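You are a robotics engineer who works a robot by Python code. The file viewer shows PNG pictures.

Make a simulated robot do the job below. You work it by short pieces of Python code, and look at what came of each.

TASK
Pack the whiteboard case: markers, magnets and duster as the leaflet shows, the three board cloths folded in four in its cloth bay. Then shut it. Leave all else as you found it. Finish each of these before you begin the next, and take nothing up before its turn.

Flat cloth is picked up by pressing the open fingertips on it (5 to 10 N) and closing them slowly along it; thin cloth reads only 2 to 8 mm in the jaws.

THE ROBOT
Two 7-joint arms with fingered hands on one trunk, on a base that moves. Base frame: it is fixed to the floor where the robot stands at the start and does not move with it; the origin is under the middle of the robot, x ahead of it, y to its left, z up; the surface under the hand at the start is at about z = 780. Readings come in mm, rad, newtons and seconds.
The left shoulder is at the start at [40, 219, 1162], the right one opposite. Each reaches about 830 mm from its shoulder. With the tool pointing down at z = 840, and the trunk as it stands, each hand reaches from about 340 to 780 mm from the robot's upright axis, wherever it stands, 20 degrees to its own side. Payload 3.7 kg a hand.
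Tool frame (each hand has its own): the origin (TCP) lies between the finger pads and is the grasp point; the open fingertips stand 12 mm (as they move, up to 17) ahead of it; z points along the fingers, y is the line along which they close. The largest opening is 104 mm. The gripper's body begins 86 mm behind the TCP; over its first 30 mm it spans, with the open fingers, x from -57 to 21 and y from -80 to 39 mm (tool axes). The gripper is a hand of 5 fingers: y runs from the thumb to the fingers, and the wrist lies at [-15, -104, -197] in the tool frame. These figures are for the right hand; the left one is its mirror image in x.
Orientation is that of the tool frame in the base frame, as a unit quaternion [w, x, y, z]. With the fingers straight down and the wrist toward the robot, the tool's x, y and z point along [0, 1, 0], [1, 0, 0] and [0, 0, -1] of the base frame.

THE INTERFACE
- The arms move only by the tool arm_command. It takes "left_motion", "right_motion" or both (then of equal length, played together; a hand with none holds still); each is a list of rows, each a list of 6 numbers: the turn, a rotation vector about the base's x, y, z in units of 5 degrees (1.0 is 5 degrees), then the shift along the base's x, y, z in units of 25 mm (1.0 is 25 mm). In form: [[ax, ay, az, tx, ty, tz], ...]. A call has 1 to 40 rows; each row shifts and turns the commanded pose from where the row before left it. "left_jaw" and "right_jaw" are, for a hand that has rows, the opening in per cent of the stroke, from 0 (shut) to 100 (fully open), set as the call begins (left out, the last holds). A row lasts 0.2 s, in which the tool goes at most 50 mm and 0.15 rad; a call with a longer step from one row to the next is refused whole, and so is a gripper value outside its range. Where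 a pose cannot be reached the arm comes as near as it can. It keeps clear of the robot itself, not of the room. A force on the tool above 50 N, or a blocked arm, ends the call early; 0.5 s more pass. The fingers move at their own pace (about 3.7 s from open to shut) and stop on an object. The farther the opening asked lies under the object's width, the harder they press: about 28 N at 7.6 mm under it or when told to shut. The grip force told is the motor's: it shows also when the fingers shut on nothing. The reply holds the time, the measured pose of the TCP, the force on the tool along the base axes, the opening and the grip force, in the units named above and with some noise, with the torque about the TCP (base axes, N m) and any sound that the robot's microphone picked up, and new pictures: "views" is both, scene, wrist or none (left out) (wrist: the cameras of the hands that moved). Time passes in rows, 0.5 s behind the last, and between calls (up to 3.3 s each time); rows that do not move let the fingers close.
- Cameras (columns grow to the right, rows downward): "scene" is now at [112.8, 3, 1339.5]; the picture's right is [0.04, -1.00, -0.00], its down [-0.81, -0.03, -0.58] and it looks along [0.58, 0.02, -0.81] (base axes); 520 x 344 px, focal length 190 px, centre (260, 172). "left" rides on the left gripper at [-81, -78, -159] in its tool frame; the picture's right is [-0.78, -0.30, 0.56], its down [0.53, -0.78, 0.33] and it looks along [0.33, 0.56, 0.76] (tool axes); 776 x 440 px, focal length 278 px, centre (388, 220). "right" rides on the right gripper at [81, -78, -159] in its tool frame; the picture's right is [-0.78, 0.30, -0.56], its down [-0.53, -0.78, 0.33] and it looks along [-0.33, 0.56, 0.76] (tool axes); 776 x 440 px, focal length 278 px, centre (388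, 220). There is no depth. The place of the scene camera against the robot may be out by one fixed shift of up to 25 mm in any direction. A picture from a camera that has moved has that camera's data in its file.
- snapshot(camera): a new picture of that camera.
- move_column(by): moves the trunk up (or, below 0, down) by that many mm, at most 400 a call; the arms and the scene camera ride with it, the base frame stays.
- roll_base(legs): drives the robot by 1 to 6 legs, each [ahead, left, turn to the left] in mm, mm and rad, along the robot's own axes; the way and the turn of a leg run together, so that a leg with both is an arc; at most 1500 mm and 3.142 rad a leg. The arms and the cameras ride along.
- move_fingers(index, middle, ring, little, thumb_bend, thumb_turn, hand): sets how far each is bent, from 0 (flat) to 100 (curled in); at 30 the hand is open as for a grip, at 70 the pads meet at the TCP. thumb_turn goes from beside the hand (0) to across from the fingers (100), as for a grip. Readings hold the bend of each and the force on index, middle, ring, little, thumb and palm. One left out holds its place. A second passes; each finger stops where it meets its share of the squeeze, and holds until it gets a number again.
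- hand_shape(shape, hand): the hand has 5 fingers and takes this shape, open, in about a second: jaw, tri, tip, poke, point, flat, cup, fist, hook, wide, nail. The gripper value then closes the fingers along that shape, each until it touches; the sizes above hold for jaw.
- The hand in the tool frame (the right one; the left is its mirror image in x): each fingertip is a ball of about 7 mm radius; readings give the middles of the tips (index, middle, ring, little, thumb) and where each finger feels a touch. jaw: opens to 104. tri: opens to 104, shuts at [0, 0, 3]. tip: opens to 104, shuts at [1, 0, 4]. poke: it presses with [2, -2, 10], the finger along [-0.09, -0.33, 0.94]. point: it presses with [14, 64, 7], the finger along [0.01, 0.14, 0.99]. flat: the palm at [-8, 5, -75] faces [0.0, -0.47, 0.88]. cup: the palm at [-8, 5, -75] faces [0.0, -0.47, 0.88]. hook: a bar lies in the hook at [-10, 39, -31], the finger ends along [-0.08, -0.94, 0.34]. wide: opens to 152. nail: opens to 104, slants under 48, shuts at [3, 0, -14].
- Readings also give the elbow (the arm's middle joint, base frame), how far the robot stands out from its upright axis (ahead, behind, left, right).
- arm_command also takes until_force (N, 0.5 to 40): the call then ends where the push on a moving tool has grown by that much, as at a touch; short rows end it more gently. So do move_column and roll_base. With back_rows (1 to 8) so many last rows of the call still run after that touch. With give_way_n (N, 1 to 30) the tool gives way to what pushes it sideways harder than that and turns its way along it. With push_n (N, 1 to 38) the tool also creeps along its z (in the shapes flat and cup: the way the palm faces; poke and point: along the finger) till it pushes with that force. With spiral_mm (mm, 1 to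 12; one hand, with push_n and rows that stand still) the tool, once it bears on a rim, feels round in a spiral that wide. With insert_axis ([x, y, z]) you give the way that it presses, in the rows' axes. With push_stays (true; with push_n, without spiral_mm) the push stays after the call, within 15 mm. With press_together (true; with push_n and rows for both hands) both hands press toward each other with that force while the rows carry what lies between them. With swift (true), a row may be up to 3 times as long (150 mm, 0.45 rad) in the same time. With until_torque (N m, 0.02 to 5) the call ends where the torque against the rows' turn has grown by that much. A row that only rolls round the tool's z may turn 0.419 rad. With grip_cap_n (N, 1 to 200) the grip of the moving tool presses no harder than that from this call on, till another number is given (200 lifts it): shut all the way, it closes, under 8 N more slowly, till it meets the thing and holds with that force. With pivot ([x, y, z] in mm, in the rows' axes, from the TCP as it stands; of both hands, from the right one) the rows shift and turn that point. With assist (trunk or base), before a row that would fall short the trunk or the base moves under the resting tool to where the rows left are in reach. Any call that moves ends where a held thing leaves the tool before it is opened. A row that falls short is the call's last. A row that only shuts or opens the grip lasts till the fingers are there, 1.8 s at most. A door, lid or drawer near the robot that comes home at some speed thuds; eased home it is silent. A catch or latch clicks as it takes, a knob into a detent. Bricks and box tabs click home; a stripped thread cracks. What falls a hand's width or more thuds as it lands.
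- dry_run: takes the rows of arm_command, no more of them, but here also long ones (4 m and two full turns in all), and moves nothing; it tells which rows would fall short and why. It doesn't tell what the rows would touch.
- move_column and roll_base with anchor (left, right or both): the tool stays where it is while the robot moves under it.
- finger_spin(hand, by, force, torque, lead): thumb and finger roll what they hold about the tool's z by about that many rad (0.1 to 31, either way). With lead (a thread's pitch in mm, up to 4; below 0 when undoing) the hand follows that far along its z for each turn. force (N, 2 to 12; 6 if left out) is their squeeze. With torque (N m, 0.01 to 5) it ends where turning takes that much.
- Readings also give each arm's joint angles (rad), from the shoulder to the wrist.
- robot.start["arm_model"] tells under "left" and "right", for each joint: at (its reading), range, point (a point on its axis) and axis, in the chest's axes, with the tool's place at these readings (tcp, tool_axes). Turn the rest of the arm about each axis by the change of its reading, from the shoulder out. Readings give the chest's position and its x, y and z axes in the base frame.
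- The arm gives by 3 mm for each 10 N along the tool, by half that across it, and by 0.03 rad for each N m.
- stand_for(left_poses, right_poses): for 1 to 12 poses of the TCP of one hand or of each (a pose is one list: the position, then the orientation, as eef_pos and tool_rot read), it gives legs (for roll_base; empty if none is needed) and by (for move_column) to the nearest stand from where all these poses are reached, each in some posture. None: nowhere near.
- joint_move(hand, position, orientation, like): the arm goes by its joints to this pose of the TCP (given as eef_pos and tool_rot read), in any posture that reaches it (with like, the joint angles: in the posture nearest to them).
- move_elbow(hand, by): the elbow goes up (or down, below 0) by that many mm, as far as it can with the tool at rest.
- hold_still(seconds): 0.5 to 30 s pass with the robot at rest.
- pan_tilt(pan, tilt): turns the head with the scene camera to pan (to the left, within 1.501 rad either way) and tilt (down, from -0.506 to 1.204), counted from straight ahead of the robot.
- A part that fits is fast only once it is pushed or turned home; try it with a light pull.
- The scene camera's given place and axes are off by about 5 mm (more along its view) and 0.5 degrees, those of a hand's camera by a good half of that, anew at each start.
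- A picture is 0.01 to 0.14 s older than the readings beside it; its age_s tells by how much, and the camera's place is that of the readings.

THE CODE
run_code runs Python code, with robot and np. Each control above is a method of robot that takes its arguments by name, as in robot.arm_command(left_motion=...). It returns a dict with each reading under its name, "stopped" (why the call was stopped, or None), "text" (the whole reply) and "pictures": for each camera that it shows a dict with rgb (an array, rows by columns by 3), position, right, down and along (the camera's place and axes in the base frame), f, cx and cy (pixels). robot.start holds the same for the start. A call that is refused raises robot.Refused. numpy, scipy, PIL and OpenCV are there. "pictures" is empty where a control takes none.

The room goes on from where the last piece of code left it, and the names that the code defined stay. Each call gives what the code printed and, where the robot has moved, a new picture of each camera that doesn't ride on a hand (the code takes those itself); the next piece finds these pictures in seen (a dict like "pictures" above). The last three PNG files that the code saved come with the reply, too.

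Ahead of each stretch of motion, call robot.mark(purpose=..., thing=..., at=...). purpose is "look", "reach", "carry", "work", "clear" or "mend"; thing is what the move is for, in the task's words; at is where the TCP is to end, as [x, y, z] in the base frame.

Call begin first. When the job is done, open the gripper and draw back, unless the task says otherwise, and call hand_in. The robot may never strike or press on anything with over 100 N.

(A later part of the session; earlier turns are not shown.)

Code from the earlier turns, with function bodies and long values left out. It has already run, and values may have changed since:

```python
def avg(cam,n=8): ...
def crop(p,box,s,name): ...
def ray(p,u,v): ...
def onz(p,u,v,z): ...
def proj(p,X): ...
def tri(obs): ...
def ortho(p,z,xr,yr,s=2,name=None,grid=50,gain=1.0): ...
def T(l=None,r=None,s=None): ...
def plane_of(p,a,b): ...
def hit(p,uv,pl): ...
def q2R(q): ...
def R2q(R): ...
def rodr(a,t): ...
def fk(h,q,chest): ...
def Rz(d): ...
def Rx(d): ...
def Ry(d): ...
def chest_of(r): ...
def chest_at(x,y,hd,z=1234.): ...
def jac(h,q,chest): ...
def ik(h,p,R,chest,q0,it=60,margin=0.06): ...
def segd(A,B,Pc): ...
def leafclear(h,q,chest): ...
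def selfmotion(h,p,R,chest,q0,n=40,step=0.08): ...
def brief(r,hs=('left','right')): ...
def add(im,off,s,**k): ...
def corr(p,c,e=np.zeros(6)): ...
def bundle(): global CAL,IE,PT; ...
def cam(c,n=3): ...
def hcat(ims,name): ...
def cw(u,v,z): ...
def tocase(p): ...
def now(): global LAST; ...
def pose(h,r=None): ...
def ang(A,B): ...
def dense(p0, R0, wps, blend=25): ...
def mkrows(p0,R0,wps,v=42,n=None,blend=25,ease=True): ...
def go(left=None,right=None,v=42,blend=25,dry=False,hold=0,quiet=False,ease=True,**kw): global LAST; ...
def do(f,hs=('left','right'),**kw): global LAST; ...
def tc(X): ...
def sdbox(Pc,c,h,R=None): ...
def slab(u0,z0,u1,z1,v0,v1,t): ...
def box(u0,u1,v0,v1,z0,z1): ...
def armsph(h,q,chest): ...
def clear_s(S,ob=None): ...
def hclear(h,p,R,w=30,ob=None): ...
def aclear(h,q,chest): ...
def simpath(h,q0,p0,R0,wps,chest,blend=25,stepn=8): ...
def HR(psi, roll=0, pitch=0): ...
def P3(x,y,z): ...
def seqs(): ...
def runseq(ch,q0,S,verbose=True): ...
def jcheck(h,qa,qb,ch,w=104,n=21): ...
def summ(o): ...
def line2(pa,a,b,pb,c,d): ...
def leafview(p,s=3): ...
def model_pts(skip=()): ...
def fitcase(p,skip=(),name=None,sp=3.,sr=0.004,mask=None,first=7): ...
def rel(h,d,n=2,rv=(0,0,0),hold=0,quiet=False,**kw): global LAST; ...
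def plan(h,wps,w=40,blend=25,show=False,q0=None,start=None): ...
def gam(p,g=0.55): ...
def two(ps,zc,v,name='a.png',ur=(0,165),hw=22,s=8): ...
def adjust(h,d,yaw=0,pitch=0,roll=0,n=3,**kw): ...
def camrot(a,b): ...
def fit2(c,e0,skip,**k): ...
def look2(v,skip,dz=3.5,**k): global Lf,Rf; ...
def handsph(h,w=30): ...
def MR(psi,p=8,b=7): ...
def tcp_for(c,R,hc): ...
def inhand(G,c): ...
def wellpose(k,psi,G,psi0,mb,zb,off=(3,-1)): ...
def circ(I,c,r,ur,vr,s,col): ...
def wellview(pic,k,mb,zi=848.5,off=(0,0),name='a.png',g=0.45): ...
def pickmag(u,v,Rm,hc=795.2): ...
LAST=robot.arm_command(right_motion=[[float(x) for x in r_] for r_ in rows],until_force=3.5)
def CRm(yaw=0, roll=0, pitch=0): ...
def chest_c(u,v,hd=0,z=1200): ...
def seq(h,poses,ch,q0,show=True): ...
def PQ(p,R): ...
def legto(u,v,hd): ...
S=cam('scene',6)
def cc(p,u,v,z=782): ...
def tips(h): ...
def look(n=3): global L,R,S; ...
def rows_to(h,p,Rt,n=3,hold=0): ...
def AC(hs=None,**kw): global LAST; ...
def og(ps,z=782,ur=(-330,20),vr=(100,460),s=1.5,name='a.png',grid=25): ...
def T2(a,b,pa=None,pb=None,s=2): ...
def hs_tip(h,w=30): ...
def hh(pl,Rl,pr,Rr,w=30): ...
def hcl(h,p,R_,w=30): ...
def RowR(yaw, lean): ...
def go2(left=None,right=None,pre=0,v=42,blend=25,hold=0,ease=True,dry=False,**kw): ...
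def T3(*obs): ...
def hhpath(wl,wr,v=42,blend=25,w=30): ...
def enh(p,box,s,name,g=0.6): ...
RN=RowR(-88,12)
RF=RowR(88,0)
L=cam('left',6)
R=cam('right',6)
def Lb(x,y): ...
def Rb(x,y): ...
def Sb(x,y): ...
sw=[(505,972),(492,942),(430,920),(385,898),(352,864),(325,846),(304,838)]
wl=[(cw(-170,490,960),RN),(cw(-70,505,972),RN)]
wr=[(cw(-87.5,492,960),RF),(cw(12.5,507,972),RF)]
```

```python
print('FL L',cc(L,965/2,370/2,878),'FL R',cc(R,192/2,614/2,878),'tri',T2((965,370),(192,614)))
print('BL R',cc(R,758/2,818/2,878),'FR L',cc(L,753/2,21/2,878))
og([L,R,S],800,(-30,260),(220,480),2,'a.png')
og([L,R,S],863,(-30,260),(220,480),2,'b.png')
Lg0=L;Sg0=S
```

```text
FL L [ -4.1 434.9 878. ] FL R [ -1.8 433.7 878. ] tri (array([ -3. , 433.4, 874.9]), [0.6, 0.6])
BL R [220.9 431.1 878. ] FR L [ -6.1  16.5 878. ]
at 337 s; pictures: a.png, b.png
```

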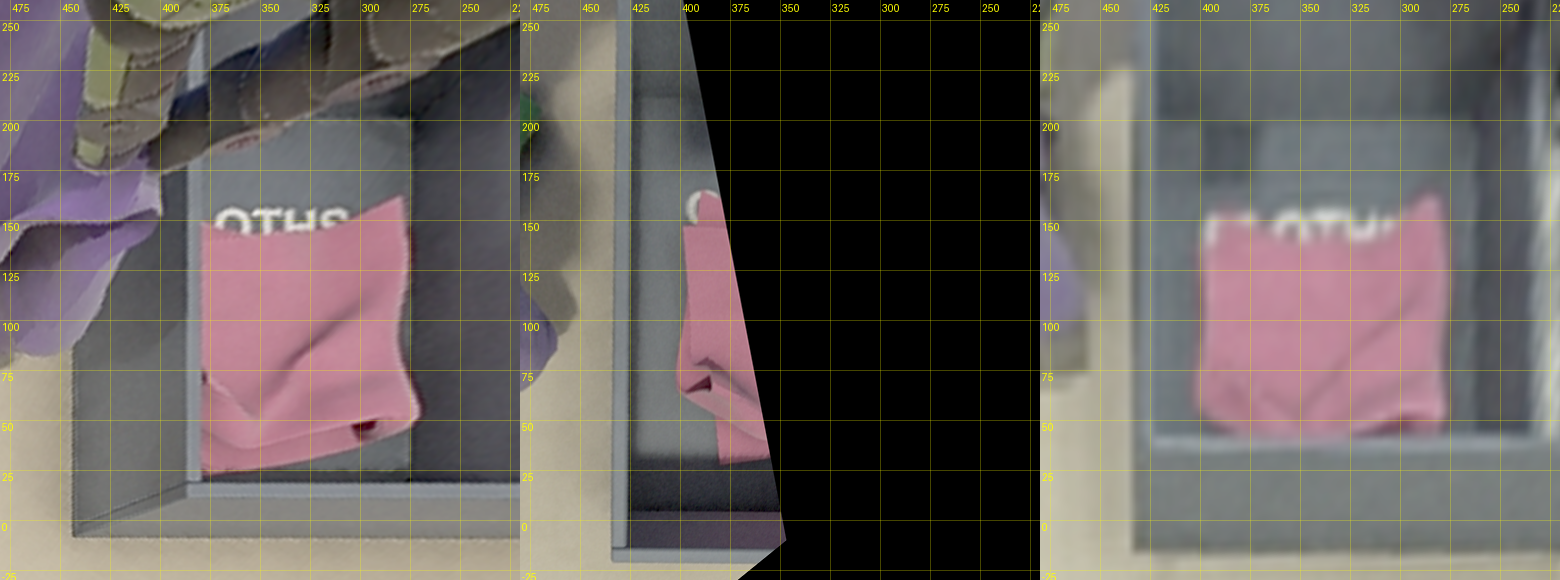

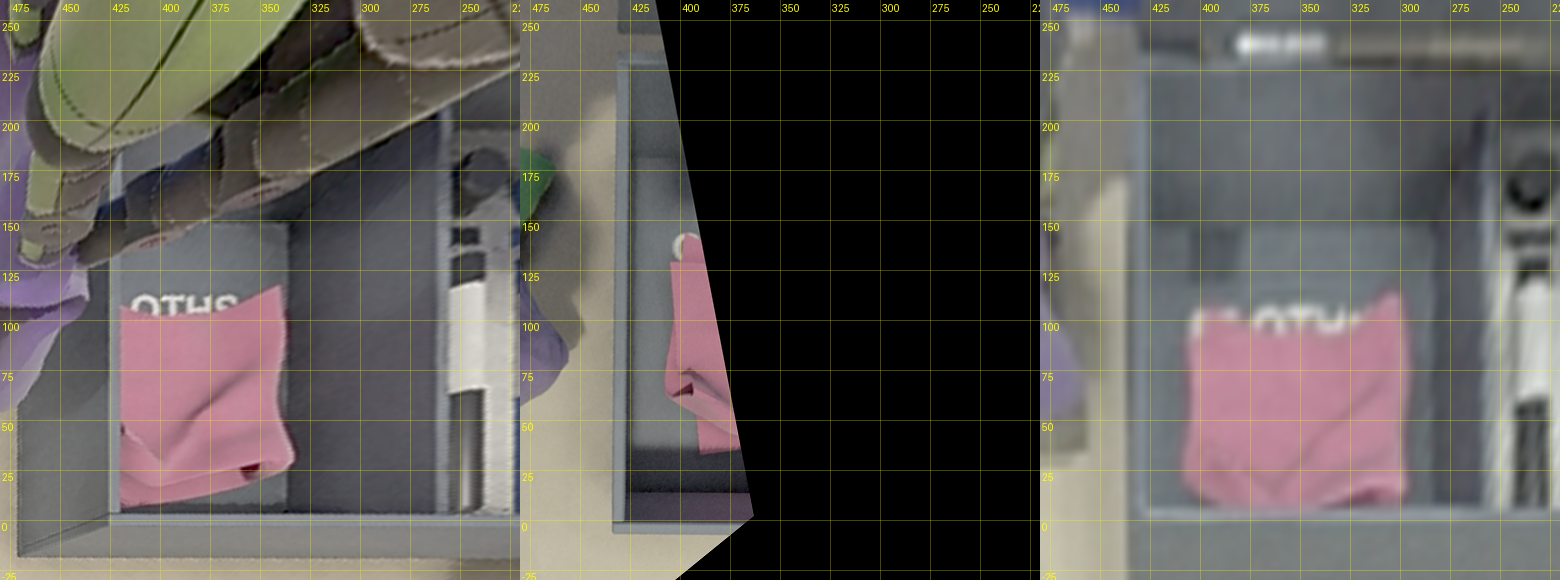

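```python
robot.mark(purpose='carry',thing='purple board cloth',at=list(cw(137.5,307,838)))
sw=[(490,942),(430,920),(385,899)]
wl=[(cw(55,v,z),RN) for v,z in sw];wr=[(cw(137.5,v+2,z),RF) for v,z in sw]
r=go2(wl,wr,v=16,blend=20)
look()
```

```text
t=340.1 stopped=None base=[189.2, 522.2, -0.114] chest=[192.5, 520.1, 1195.1]
 left pos=[637.2, 388.7, 899.0] F=[1.1, 0.1, -0.2] w=0.0 gf=10.2 ff=[0.0, 0.0, 0.0, 0.0, 0.0, 0.0] elbow=[565.0, 780.1, 1154.9] q=[1.447, 0.319, -1.733, 1.644, 1.365, -0.702, -0.223]
 right pos=[718.9, 380.9, 900.0] F=[-1.4, -0.2, 0.3] w=0.0 gf=9.3 ff=[0.0, 0.0, 0.0, 0.1, 0.1, 0.0] elbow=[468.0, 126.9, 1156.2] q=[1.438, 0.52, -1.669, 1.234, 2.073, -0.977, -1.037]
 extra: {"left joints allow a turn about the tool's z of": [1.571, -3.142], "right joints allow a turn about the tool's z of": [0.524, -0.873]}
at 340 s; pictures: scene, l.png, r.png
```

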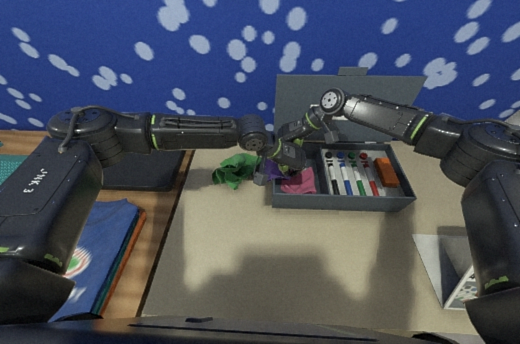

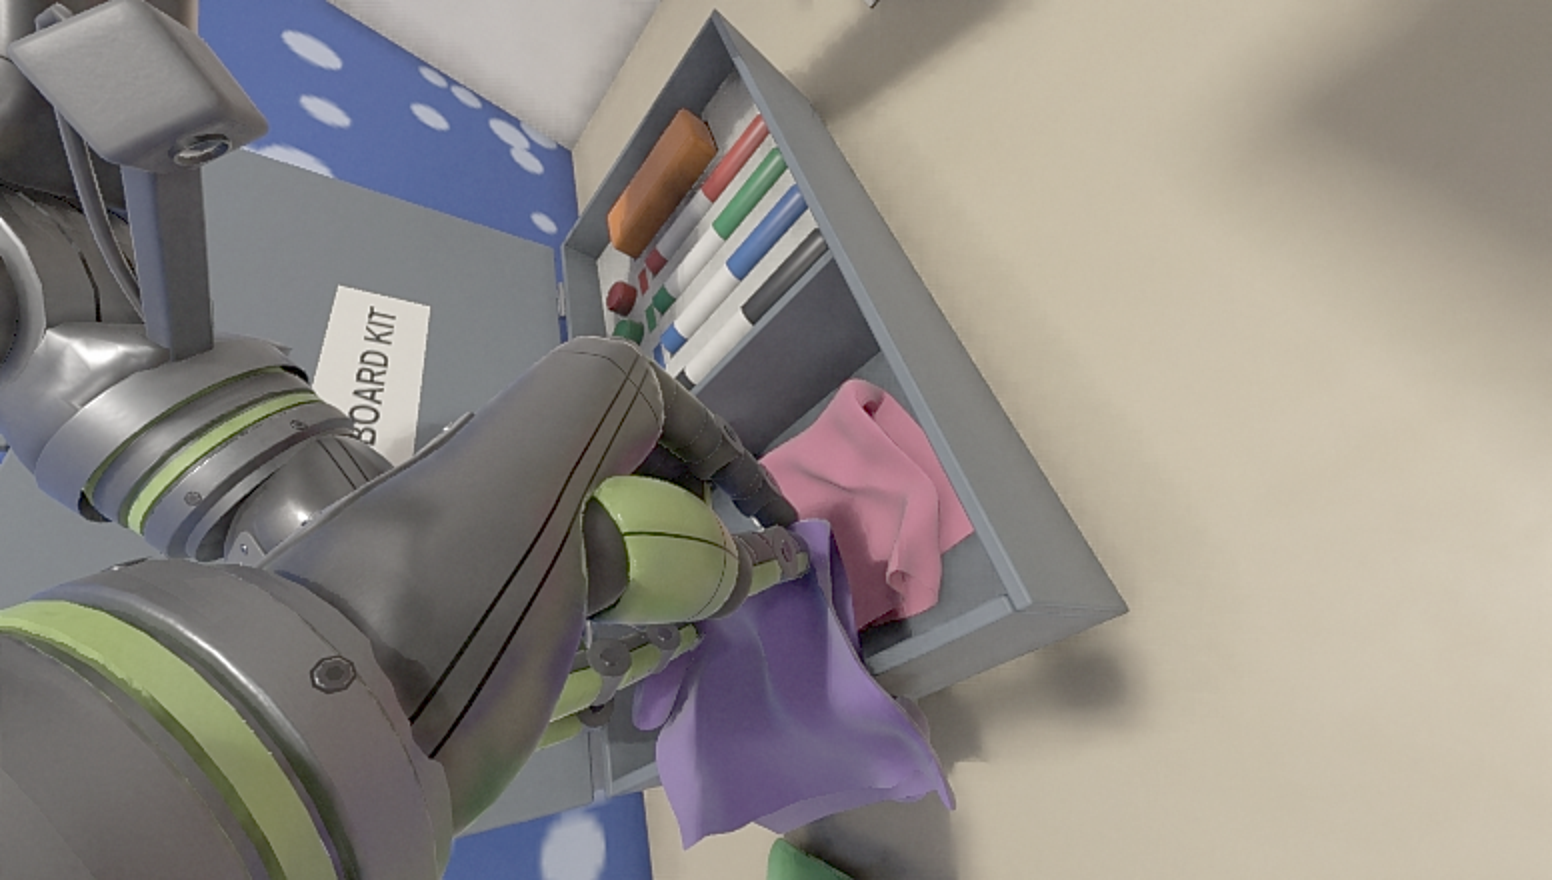

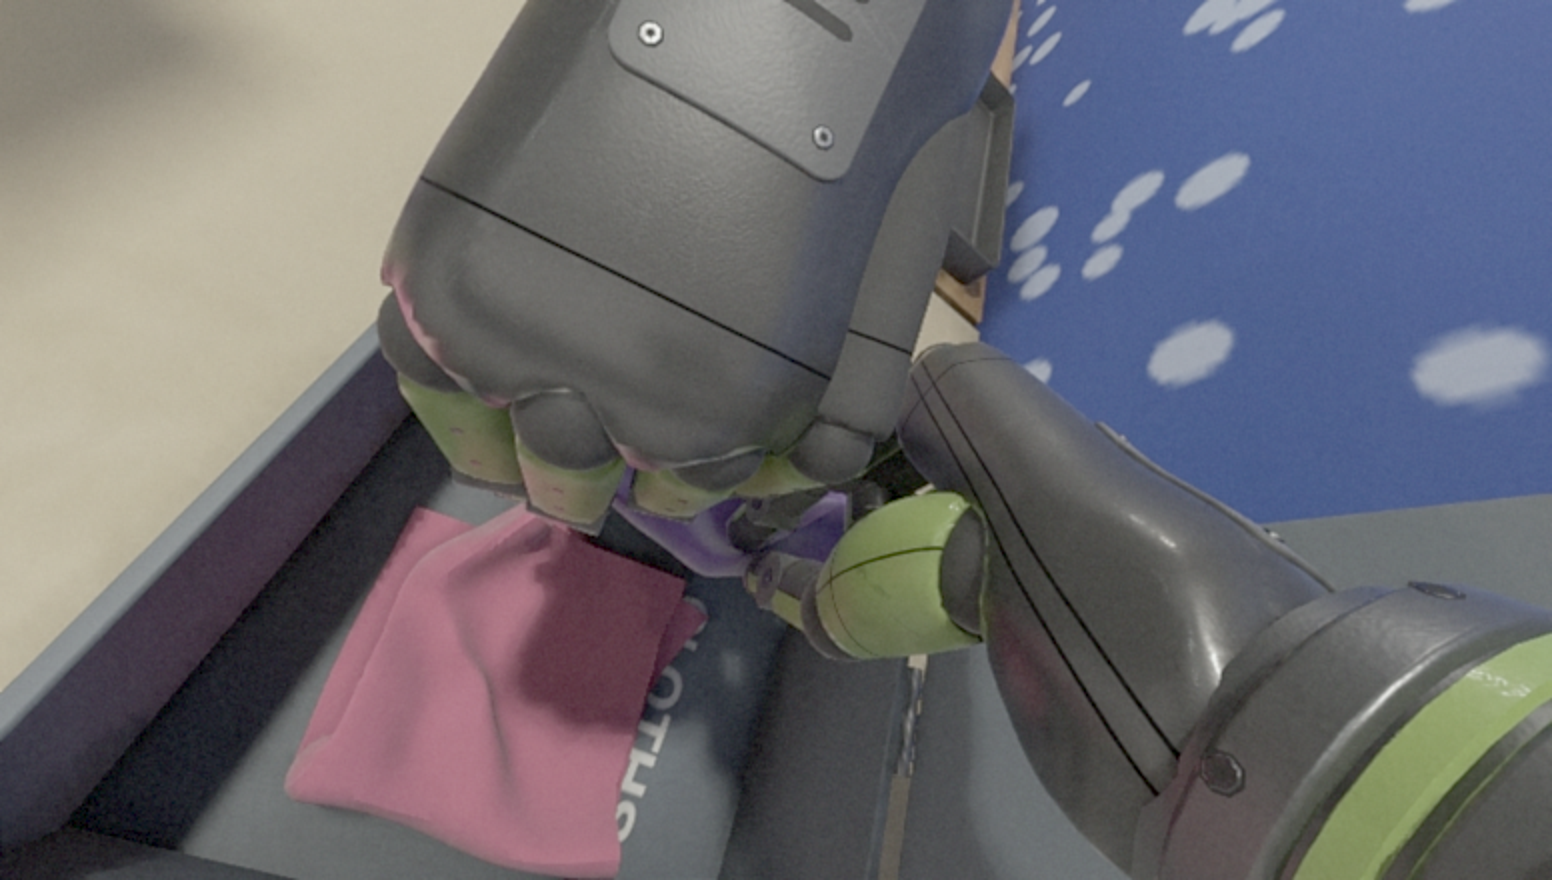

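```python
sw=[(352,866),(325,845),(304,835)]
wl=[(cw(55,v,z),RN) for v,z in sw];wr=[(cw(137.5,v+3,z),RF) for v,z in sw]
r=go2(wl,wr,v=14,blend=15)
print(tips('left')[[0,4]],tips('right')[[0,4]])
look()
```

```text
t=342.7 stopped=None base=[189.2, 522.2, -0.114] chest=[192.6, 519.2, 1195.0]
 left pos=[627.6, 307.1, 835.3] F=[1.1, 0.3, -0.3] w=0.0 gf=9.6 ff=[0.1, 0.0, 0.0, 0.0, 0.0, 0.0] elbow=[557.9, 694.0, 1113.0] q=[1.321, 0.045, -1.778, 1.347, 1.271, -0.628, -0.197]
 right pos=[710.0, 301.4, 835.0] F=[-1.2, -0.1, 0.1] w=0.0 gf=9.9 ff=[0.1, 0.0, 0.0, 0.0, 0.0, 0.0] elbow=[443.1, 103.1, 1123.0] q=[1.304, 0.618, -1.644, 1.124, 2.117, -0.997, -1.293]
 extra: {"left joints allow a turn about the tool's z of": [1.047, -1.92], "right joints allow a turn about the tool's z of": [0.524, -0.873]}
[[ 55.  293.  829.9]
 [ 55.2 307.8 831.2]] [[127.6 310.2 831.3]
 [138.1 301.  832.4]]
at 348 s; pictures: scene, l.png, r.png
```

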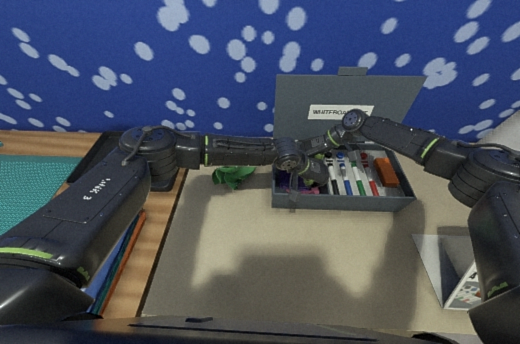

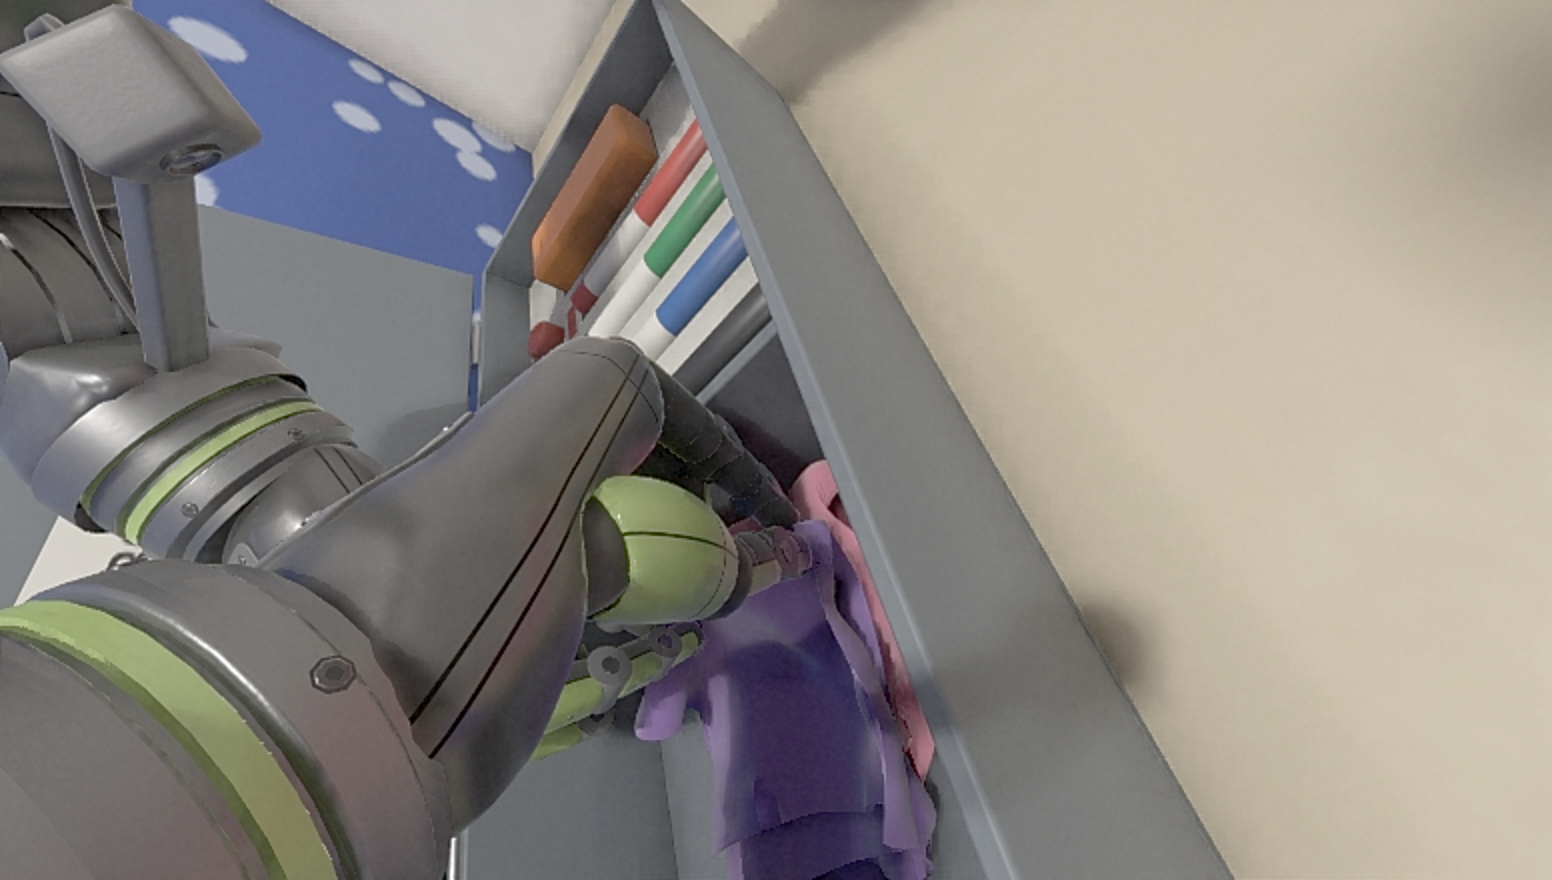

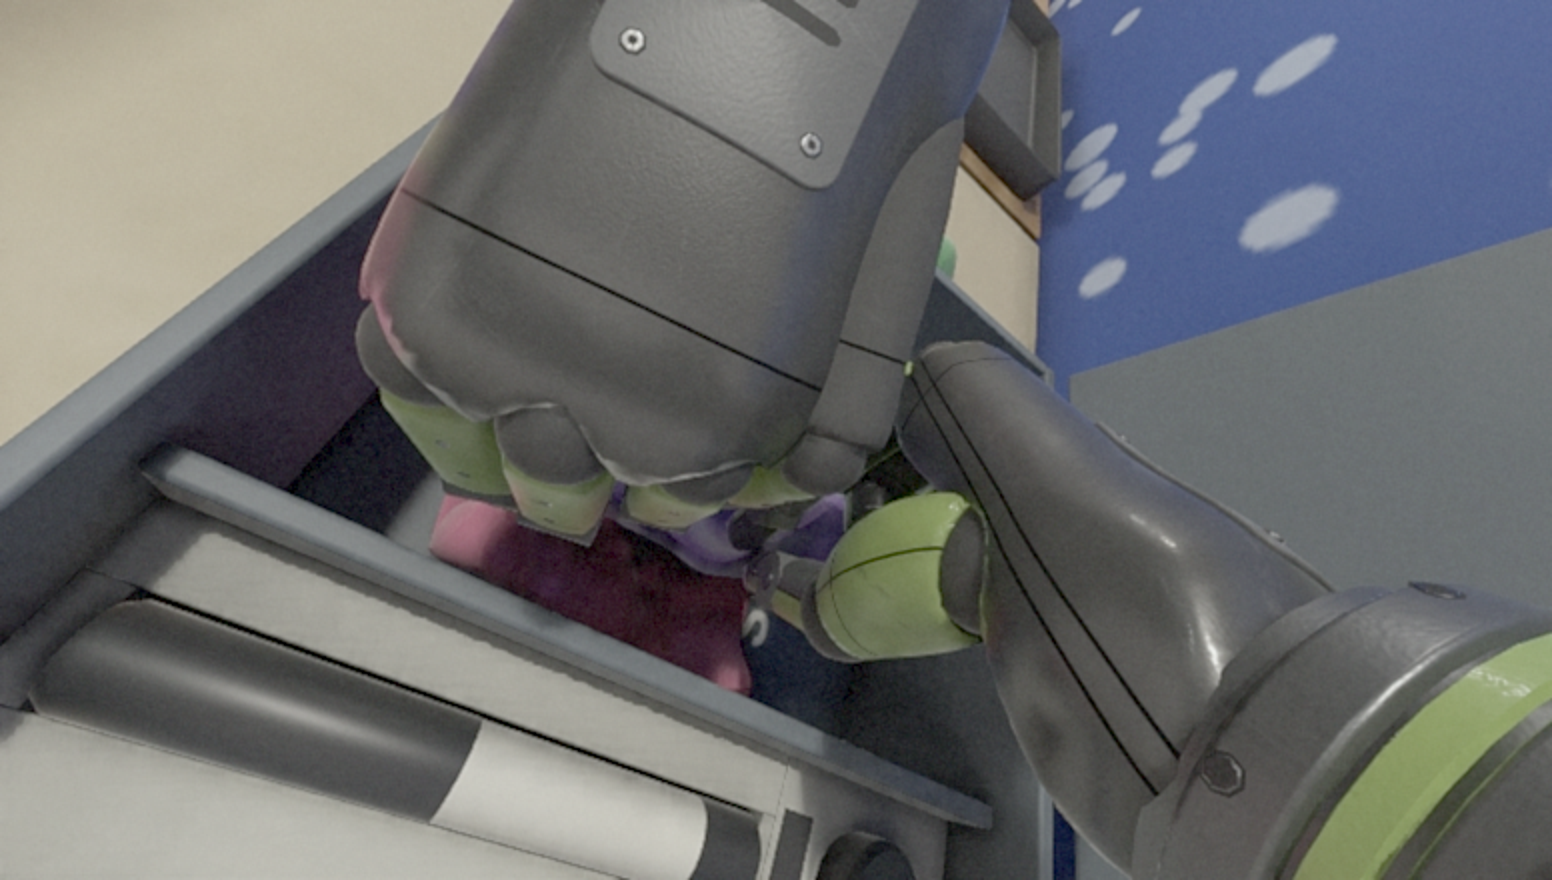

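```python
L=cam('left',6);S=cam('scene',6)
enh(L,(300,230,500,440),5,'b.png',g=0.55);enh(S,(255,135,345,215),10,'a.png',g=0.55)
og([L,S],805,(-30,260),(250,480),3,'c.png')
```

```text
at 348 s; pictures: b.png, a.png, c.png
```

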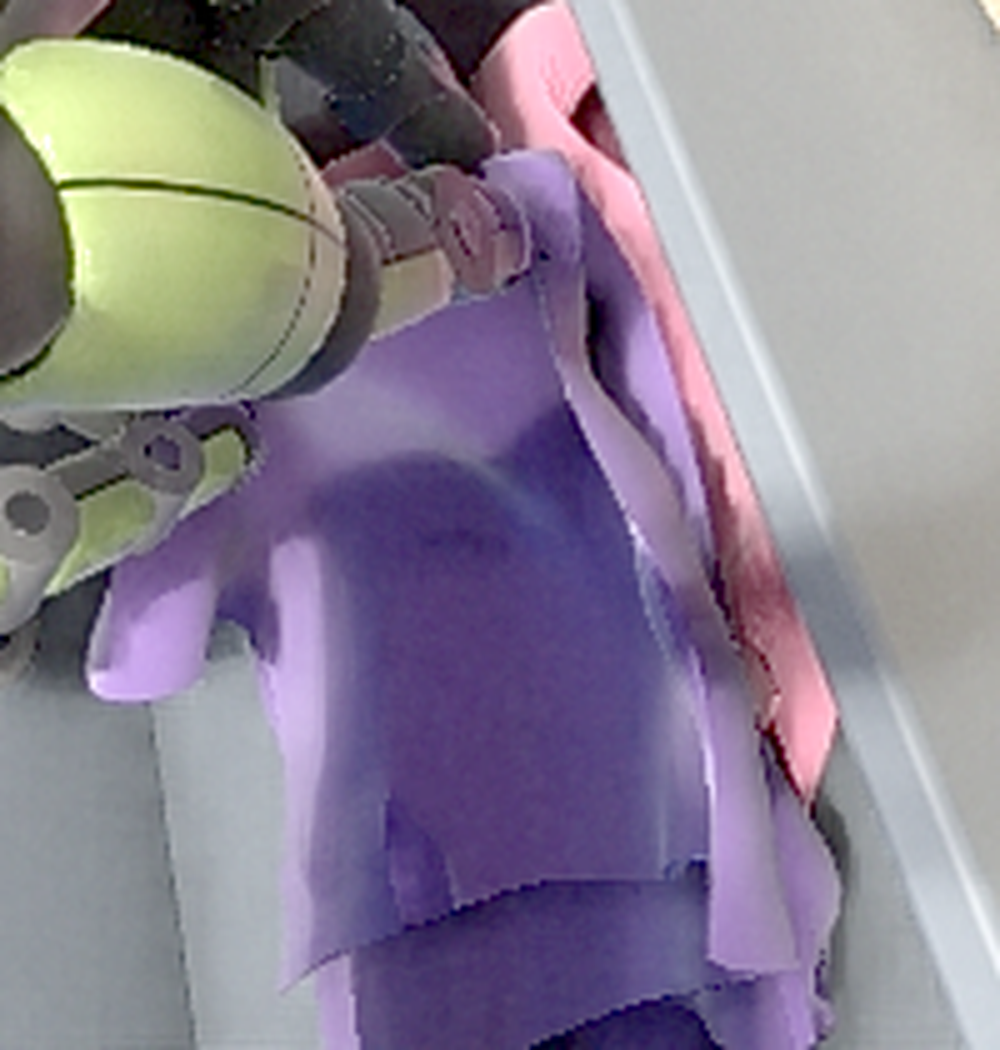

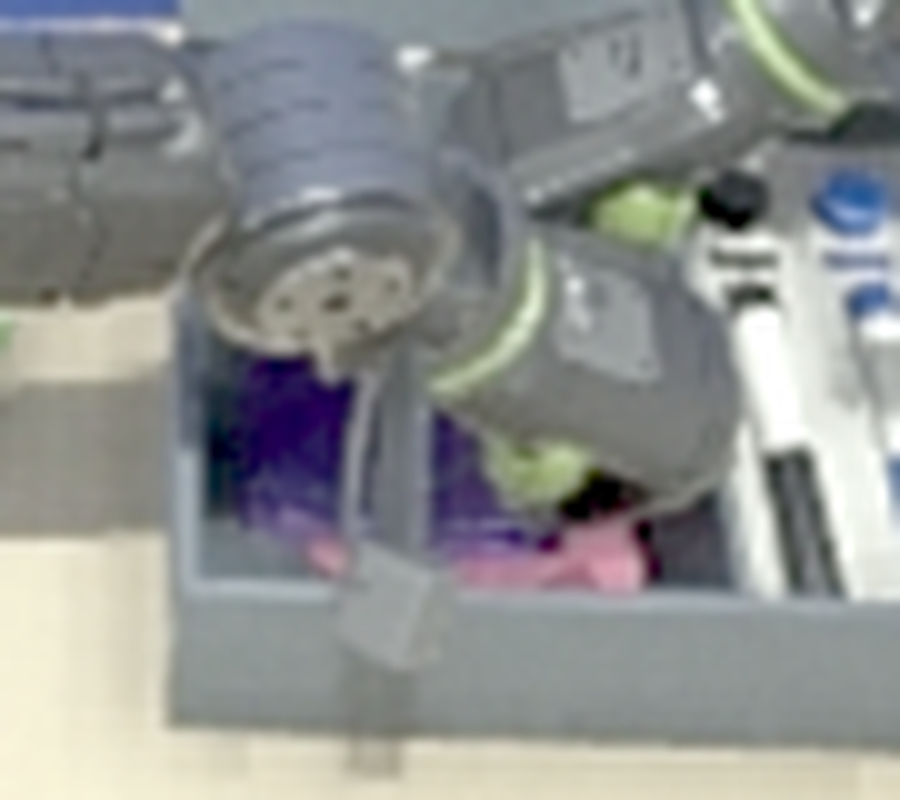

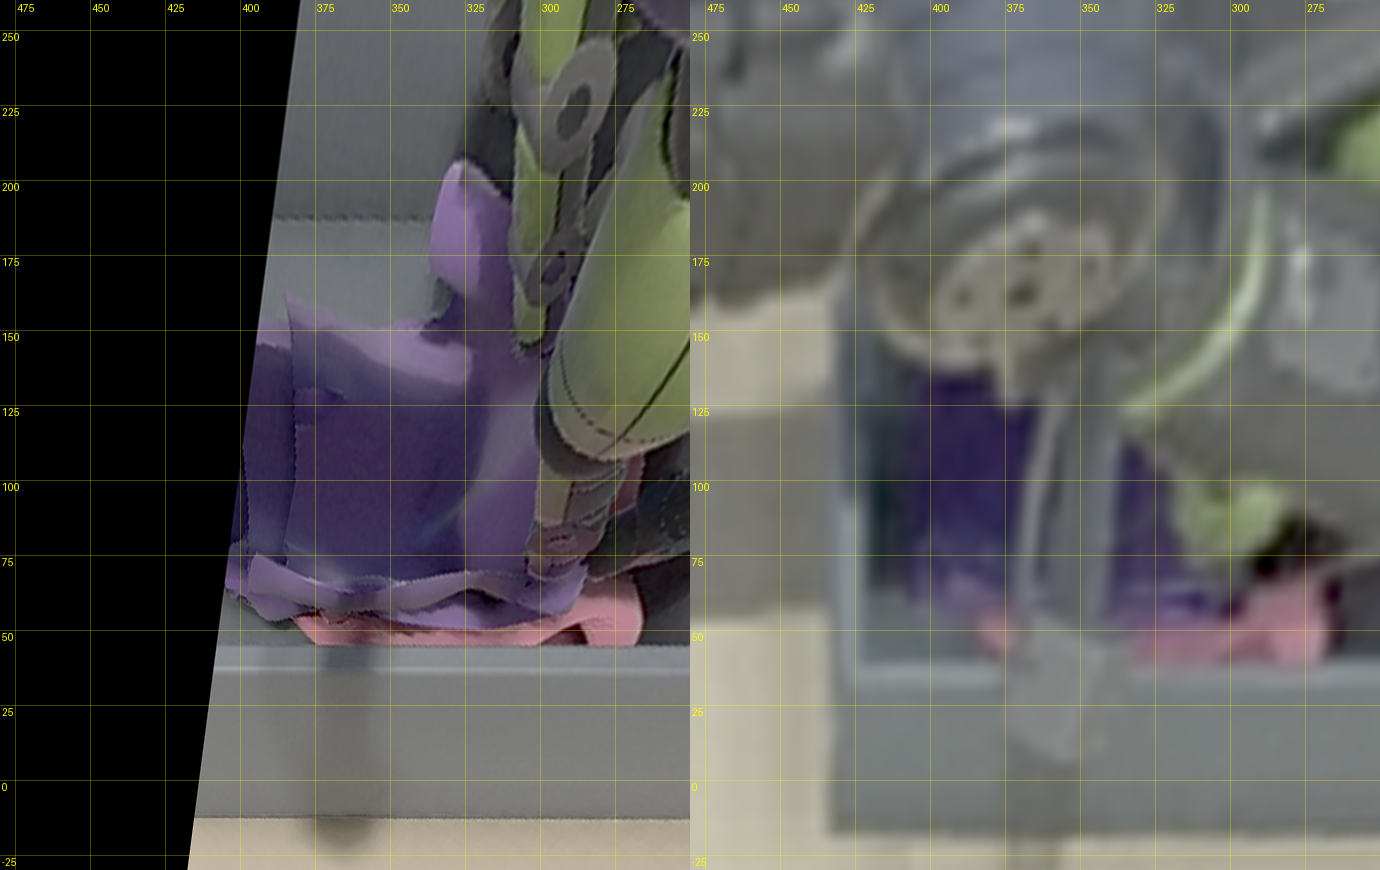

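```python
robot.mark(purpose='clear',thing='purple board cloth',at=list(cw(137.5,312,925)))
r=go2([(cw(55,304,832),RN),(cw(55,305,860),RN),(cw(55,312,925),RN)],[(cw(137.5,307,832),RF),(cw(137.5,308,860),RF),(cw(137.5,315,925),RF)],pre=3,v=20,blend=5,left_jaw=24,right_jaw=24)
look()
enh(L,(330,180,520,400),5,'b.png',g=0.6)
```

```text
t=350.5 stopped=None base=[189.1, 522.2, -0.114] chest=[192.6, 519.4, 1196.3]
 left pos=[629.3, 316.7, 924.5] F=[0.1, 0.3, -0.4] w=25.5 gf=0.0 ff=[0.0, 0.1, 0.0, 0.1, 0.0, 0.0] elbow=[569.2, 713.0, 1165.0] q=[1.478, 0.11, -1.696, 1.492, 1.367, -0.756, -0.155]
 right pos=[711.8, 309.5, 924.5] F=[-0.4, -0.1, 0.0] w=25.5 gf=0.0 ff=[0.0, 0.1, 0.1, 0.0, 0.0, 0.0] elbow=[442.0, 90.2, 1172.2] q=[1.485, 0.668, -1.665, 1.26, 2.129, -1.066, -1.141]
 extra: {"left joints allow a turn about the tool's z of": [1.222, -2.269], "right joints allow a turn about the tool's z of": [0.698, -1.222]}
at 351 s; pictures: scene, l.png, r.png, b.png
```

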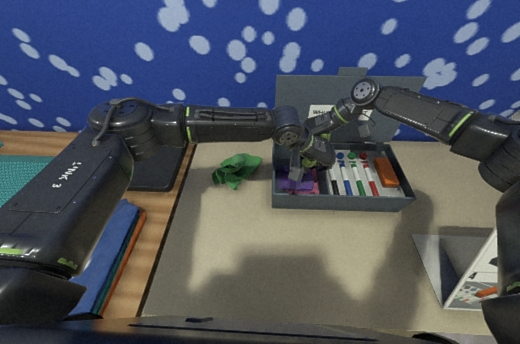

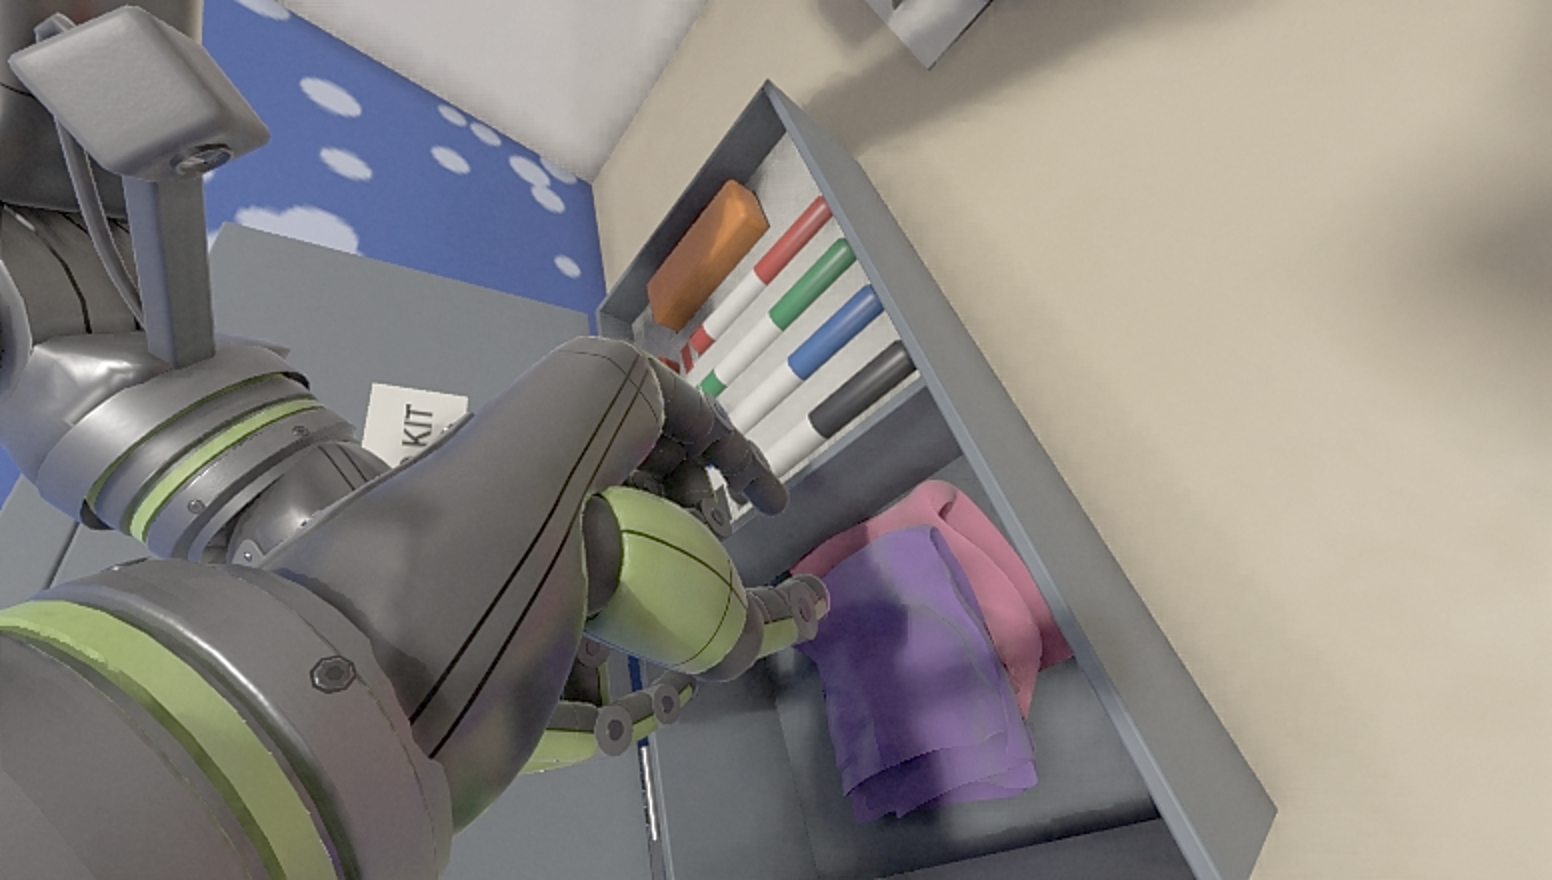

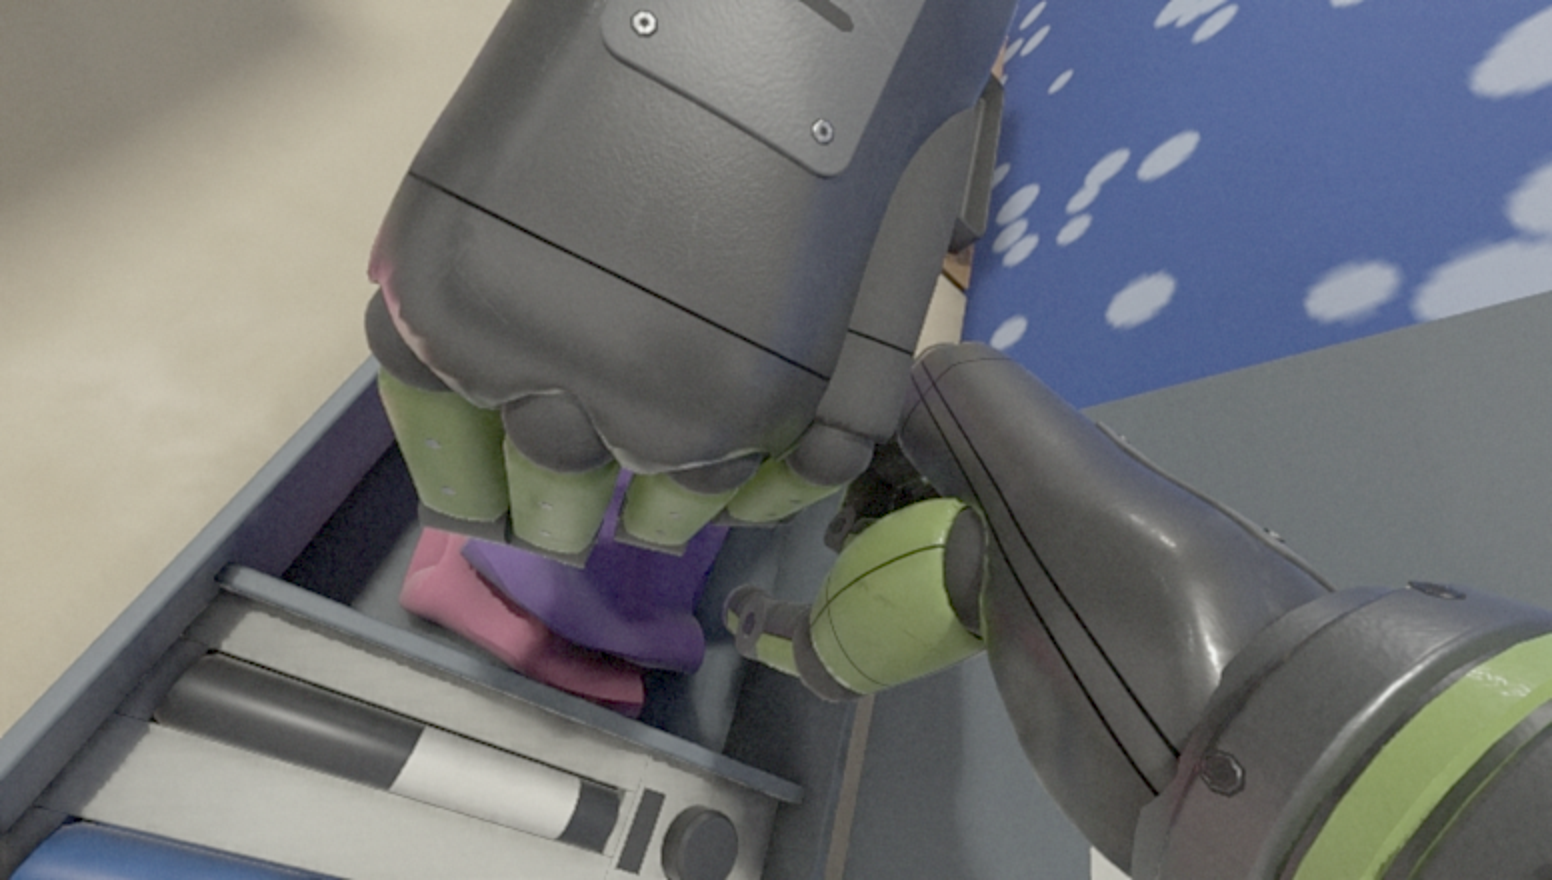

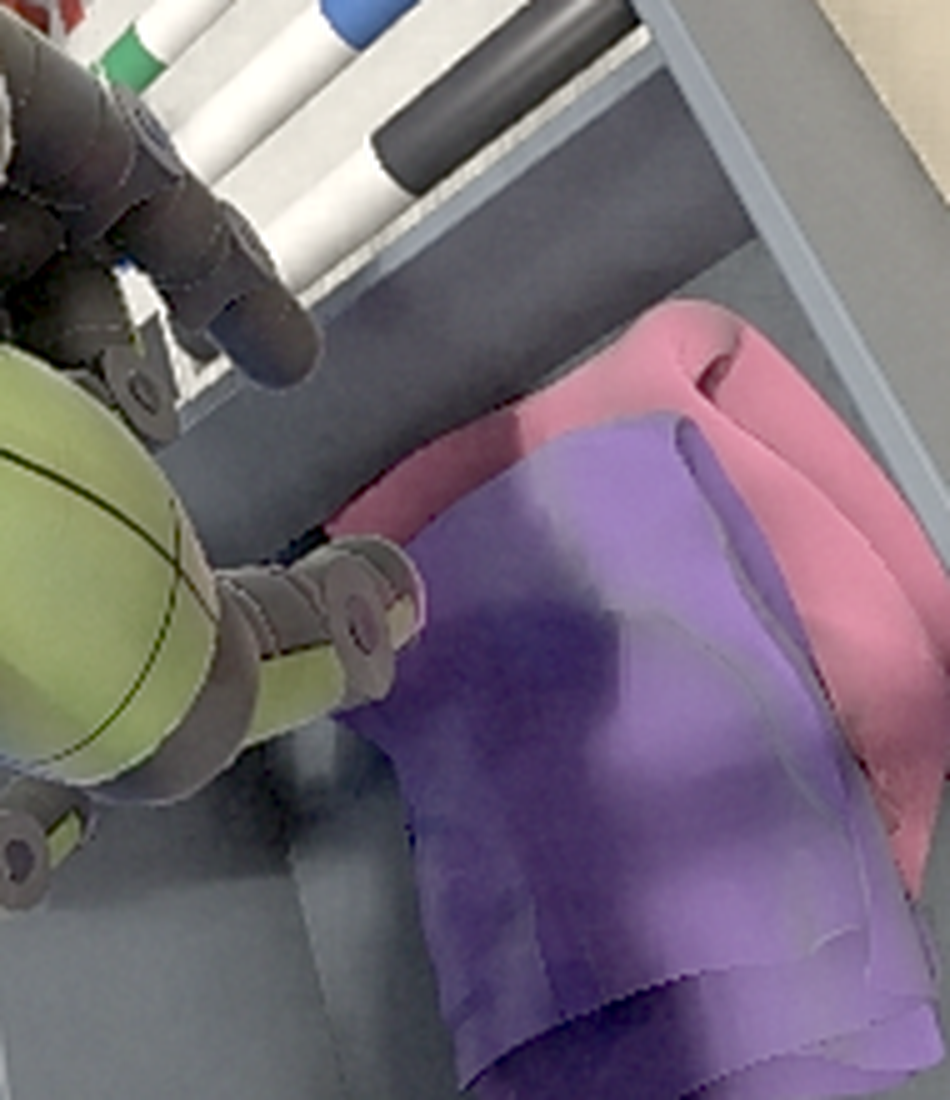

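```python
og([L,R],810,(-10,230),(240,450),3,'c.png')
S=cam('scene',8)
enh(S,(200,140,280,200),14,'a.png',g=0.8)
enh(Lg0,(390,300,570,440),7,'b.png',g=0.8)
```

```text
at 351 s; pictures: c.png, a.png, b.png
```

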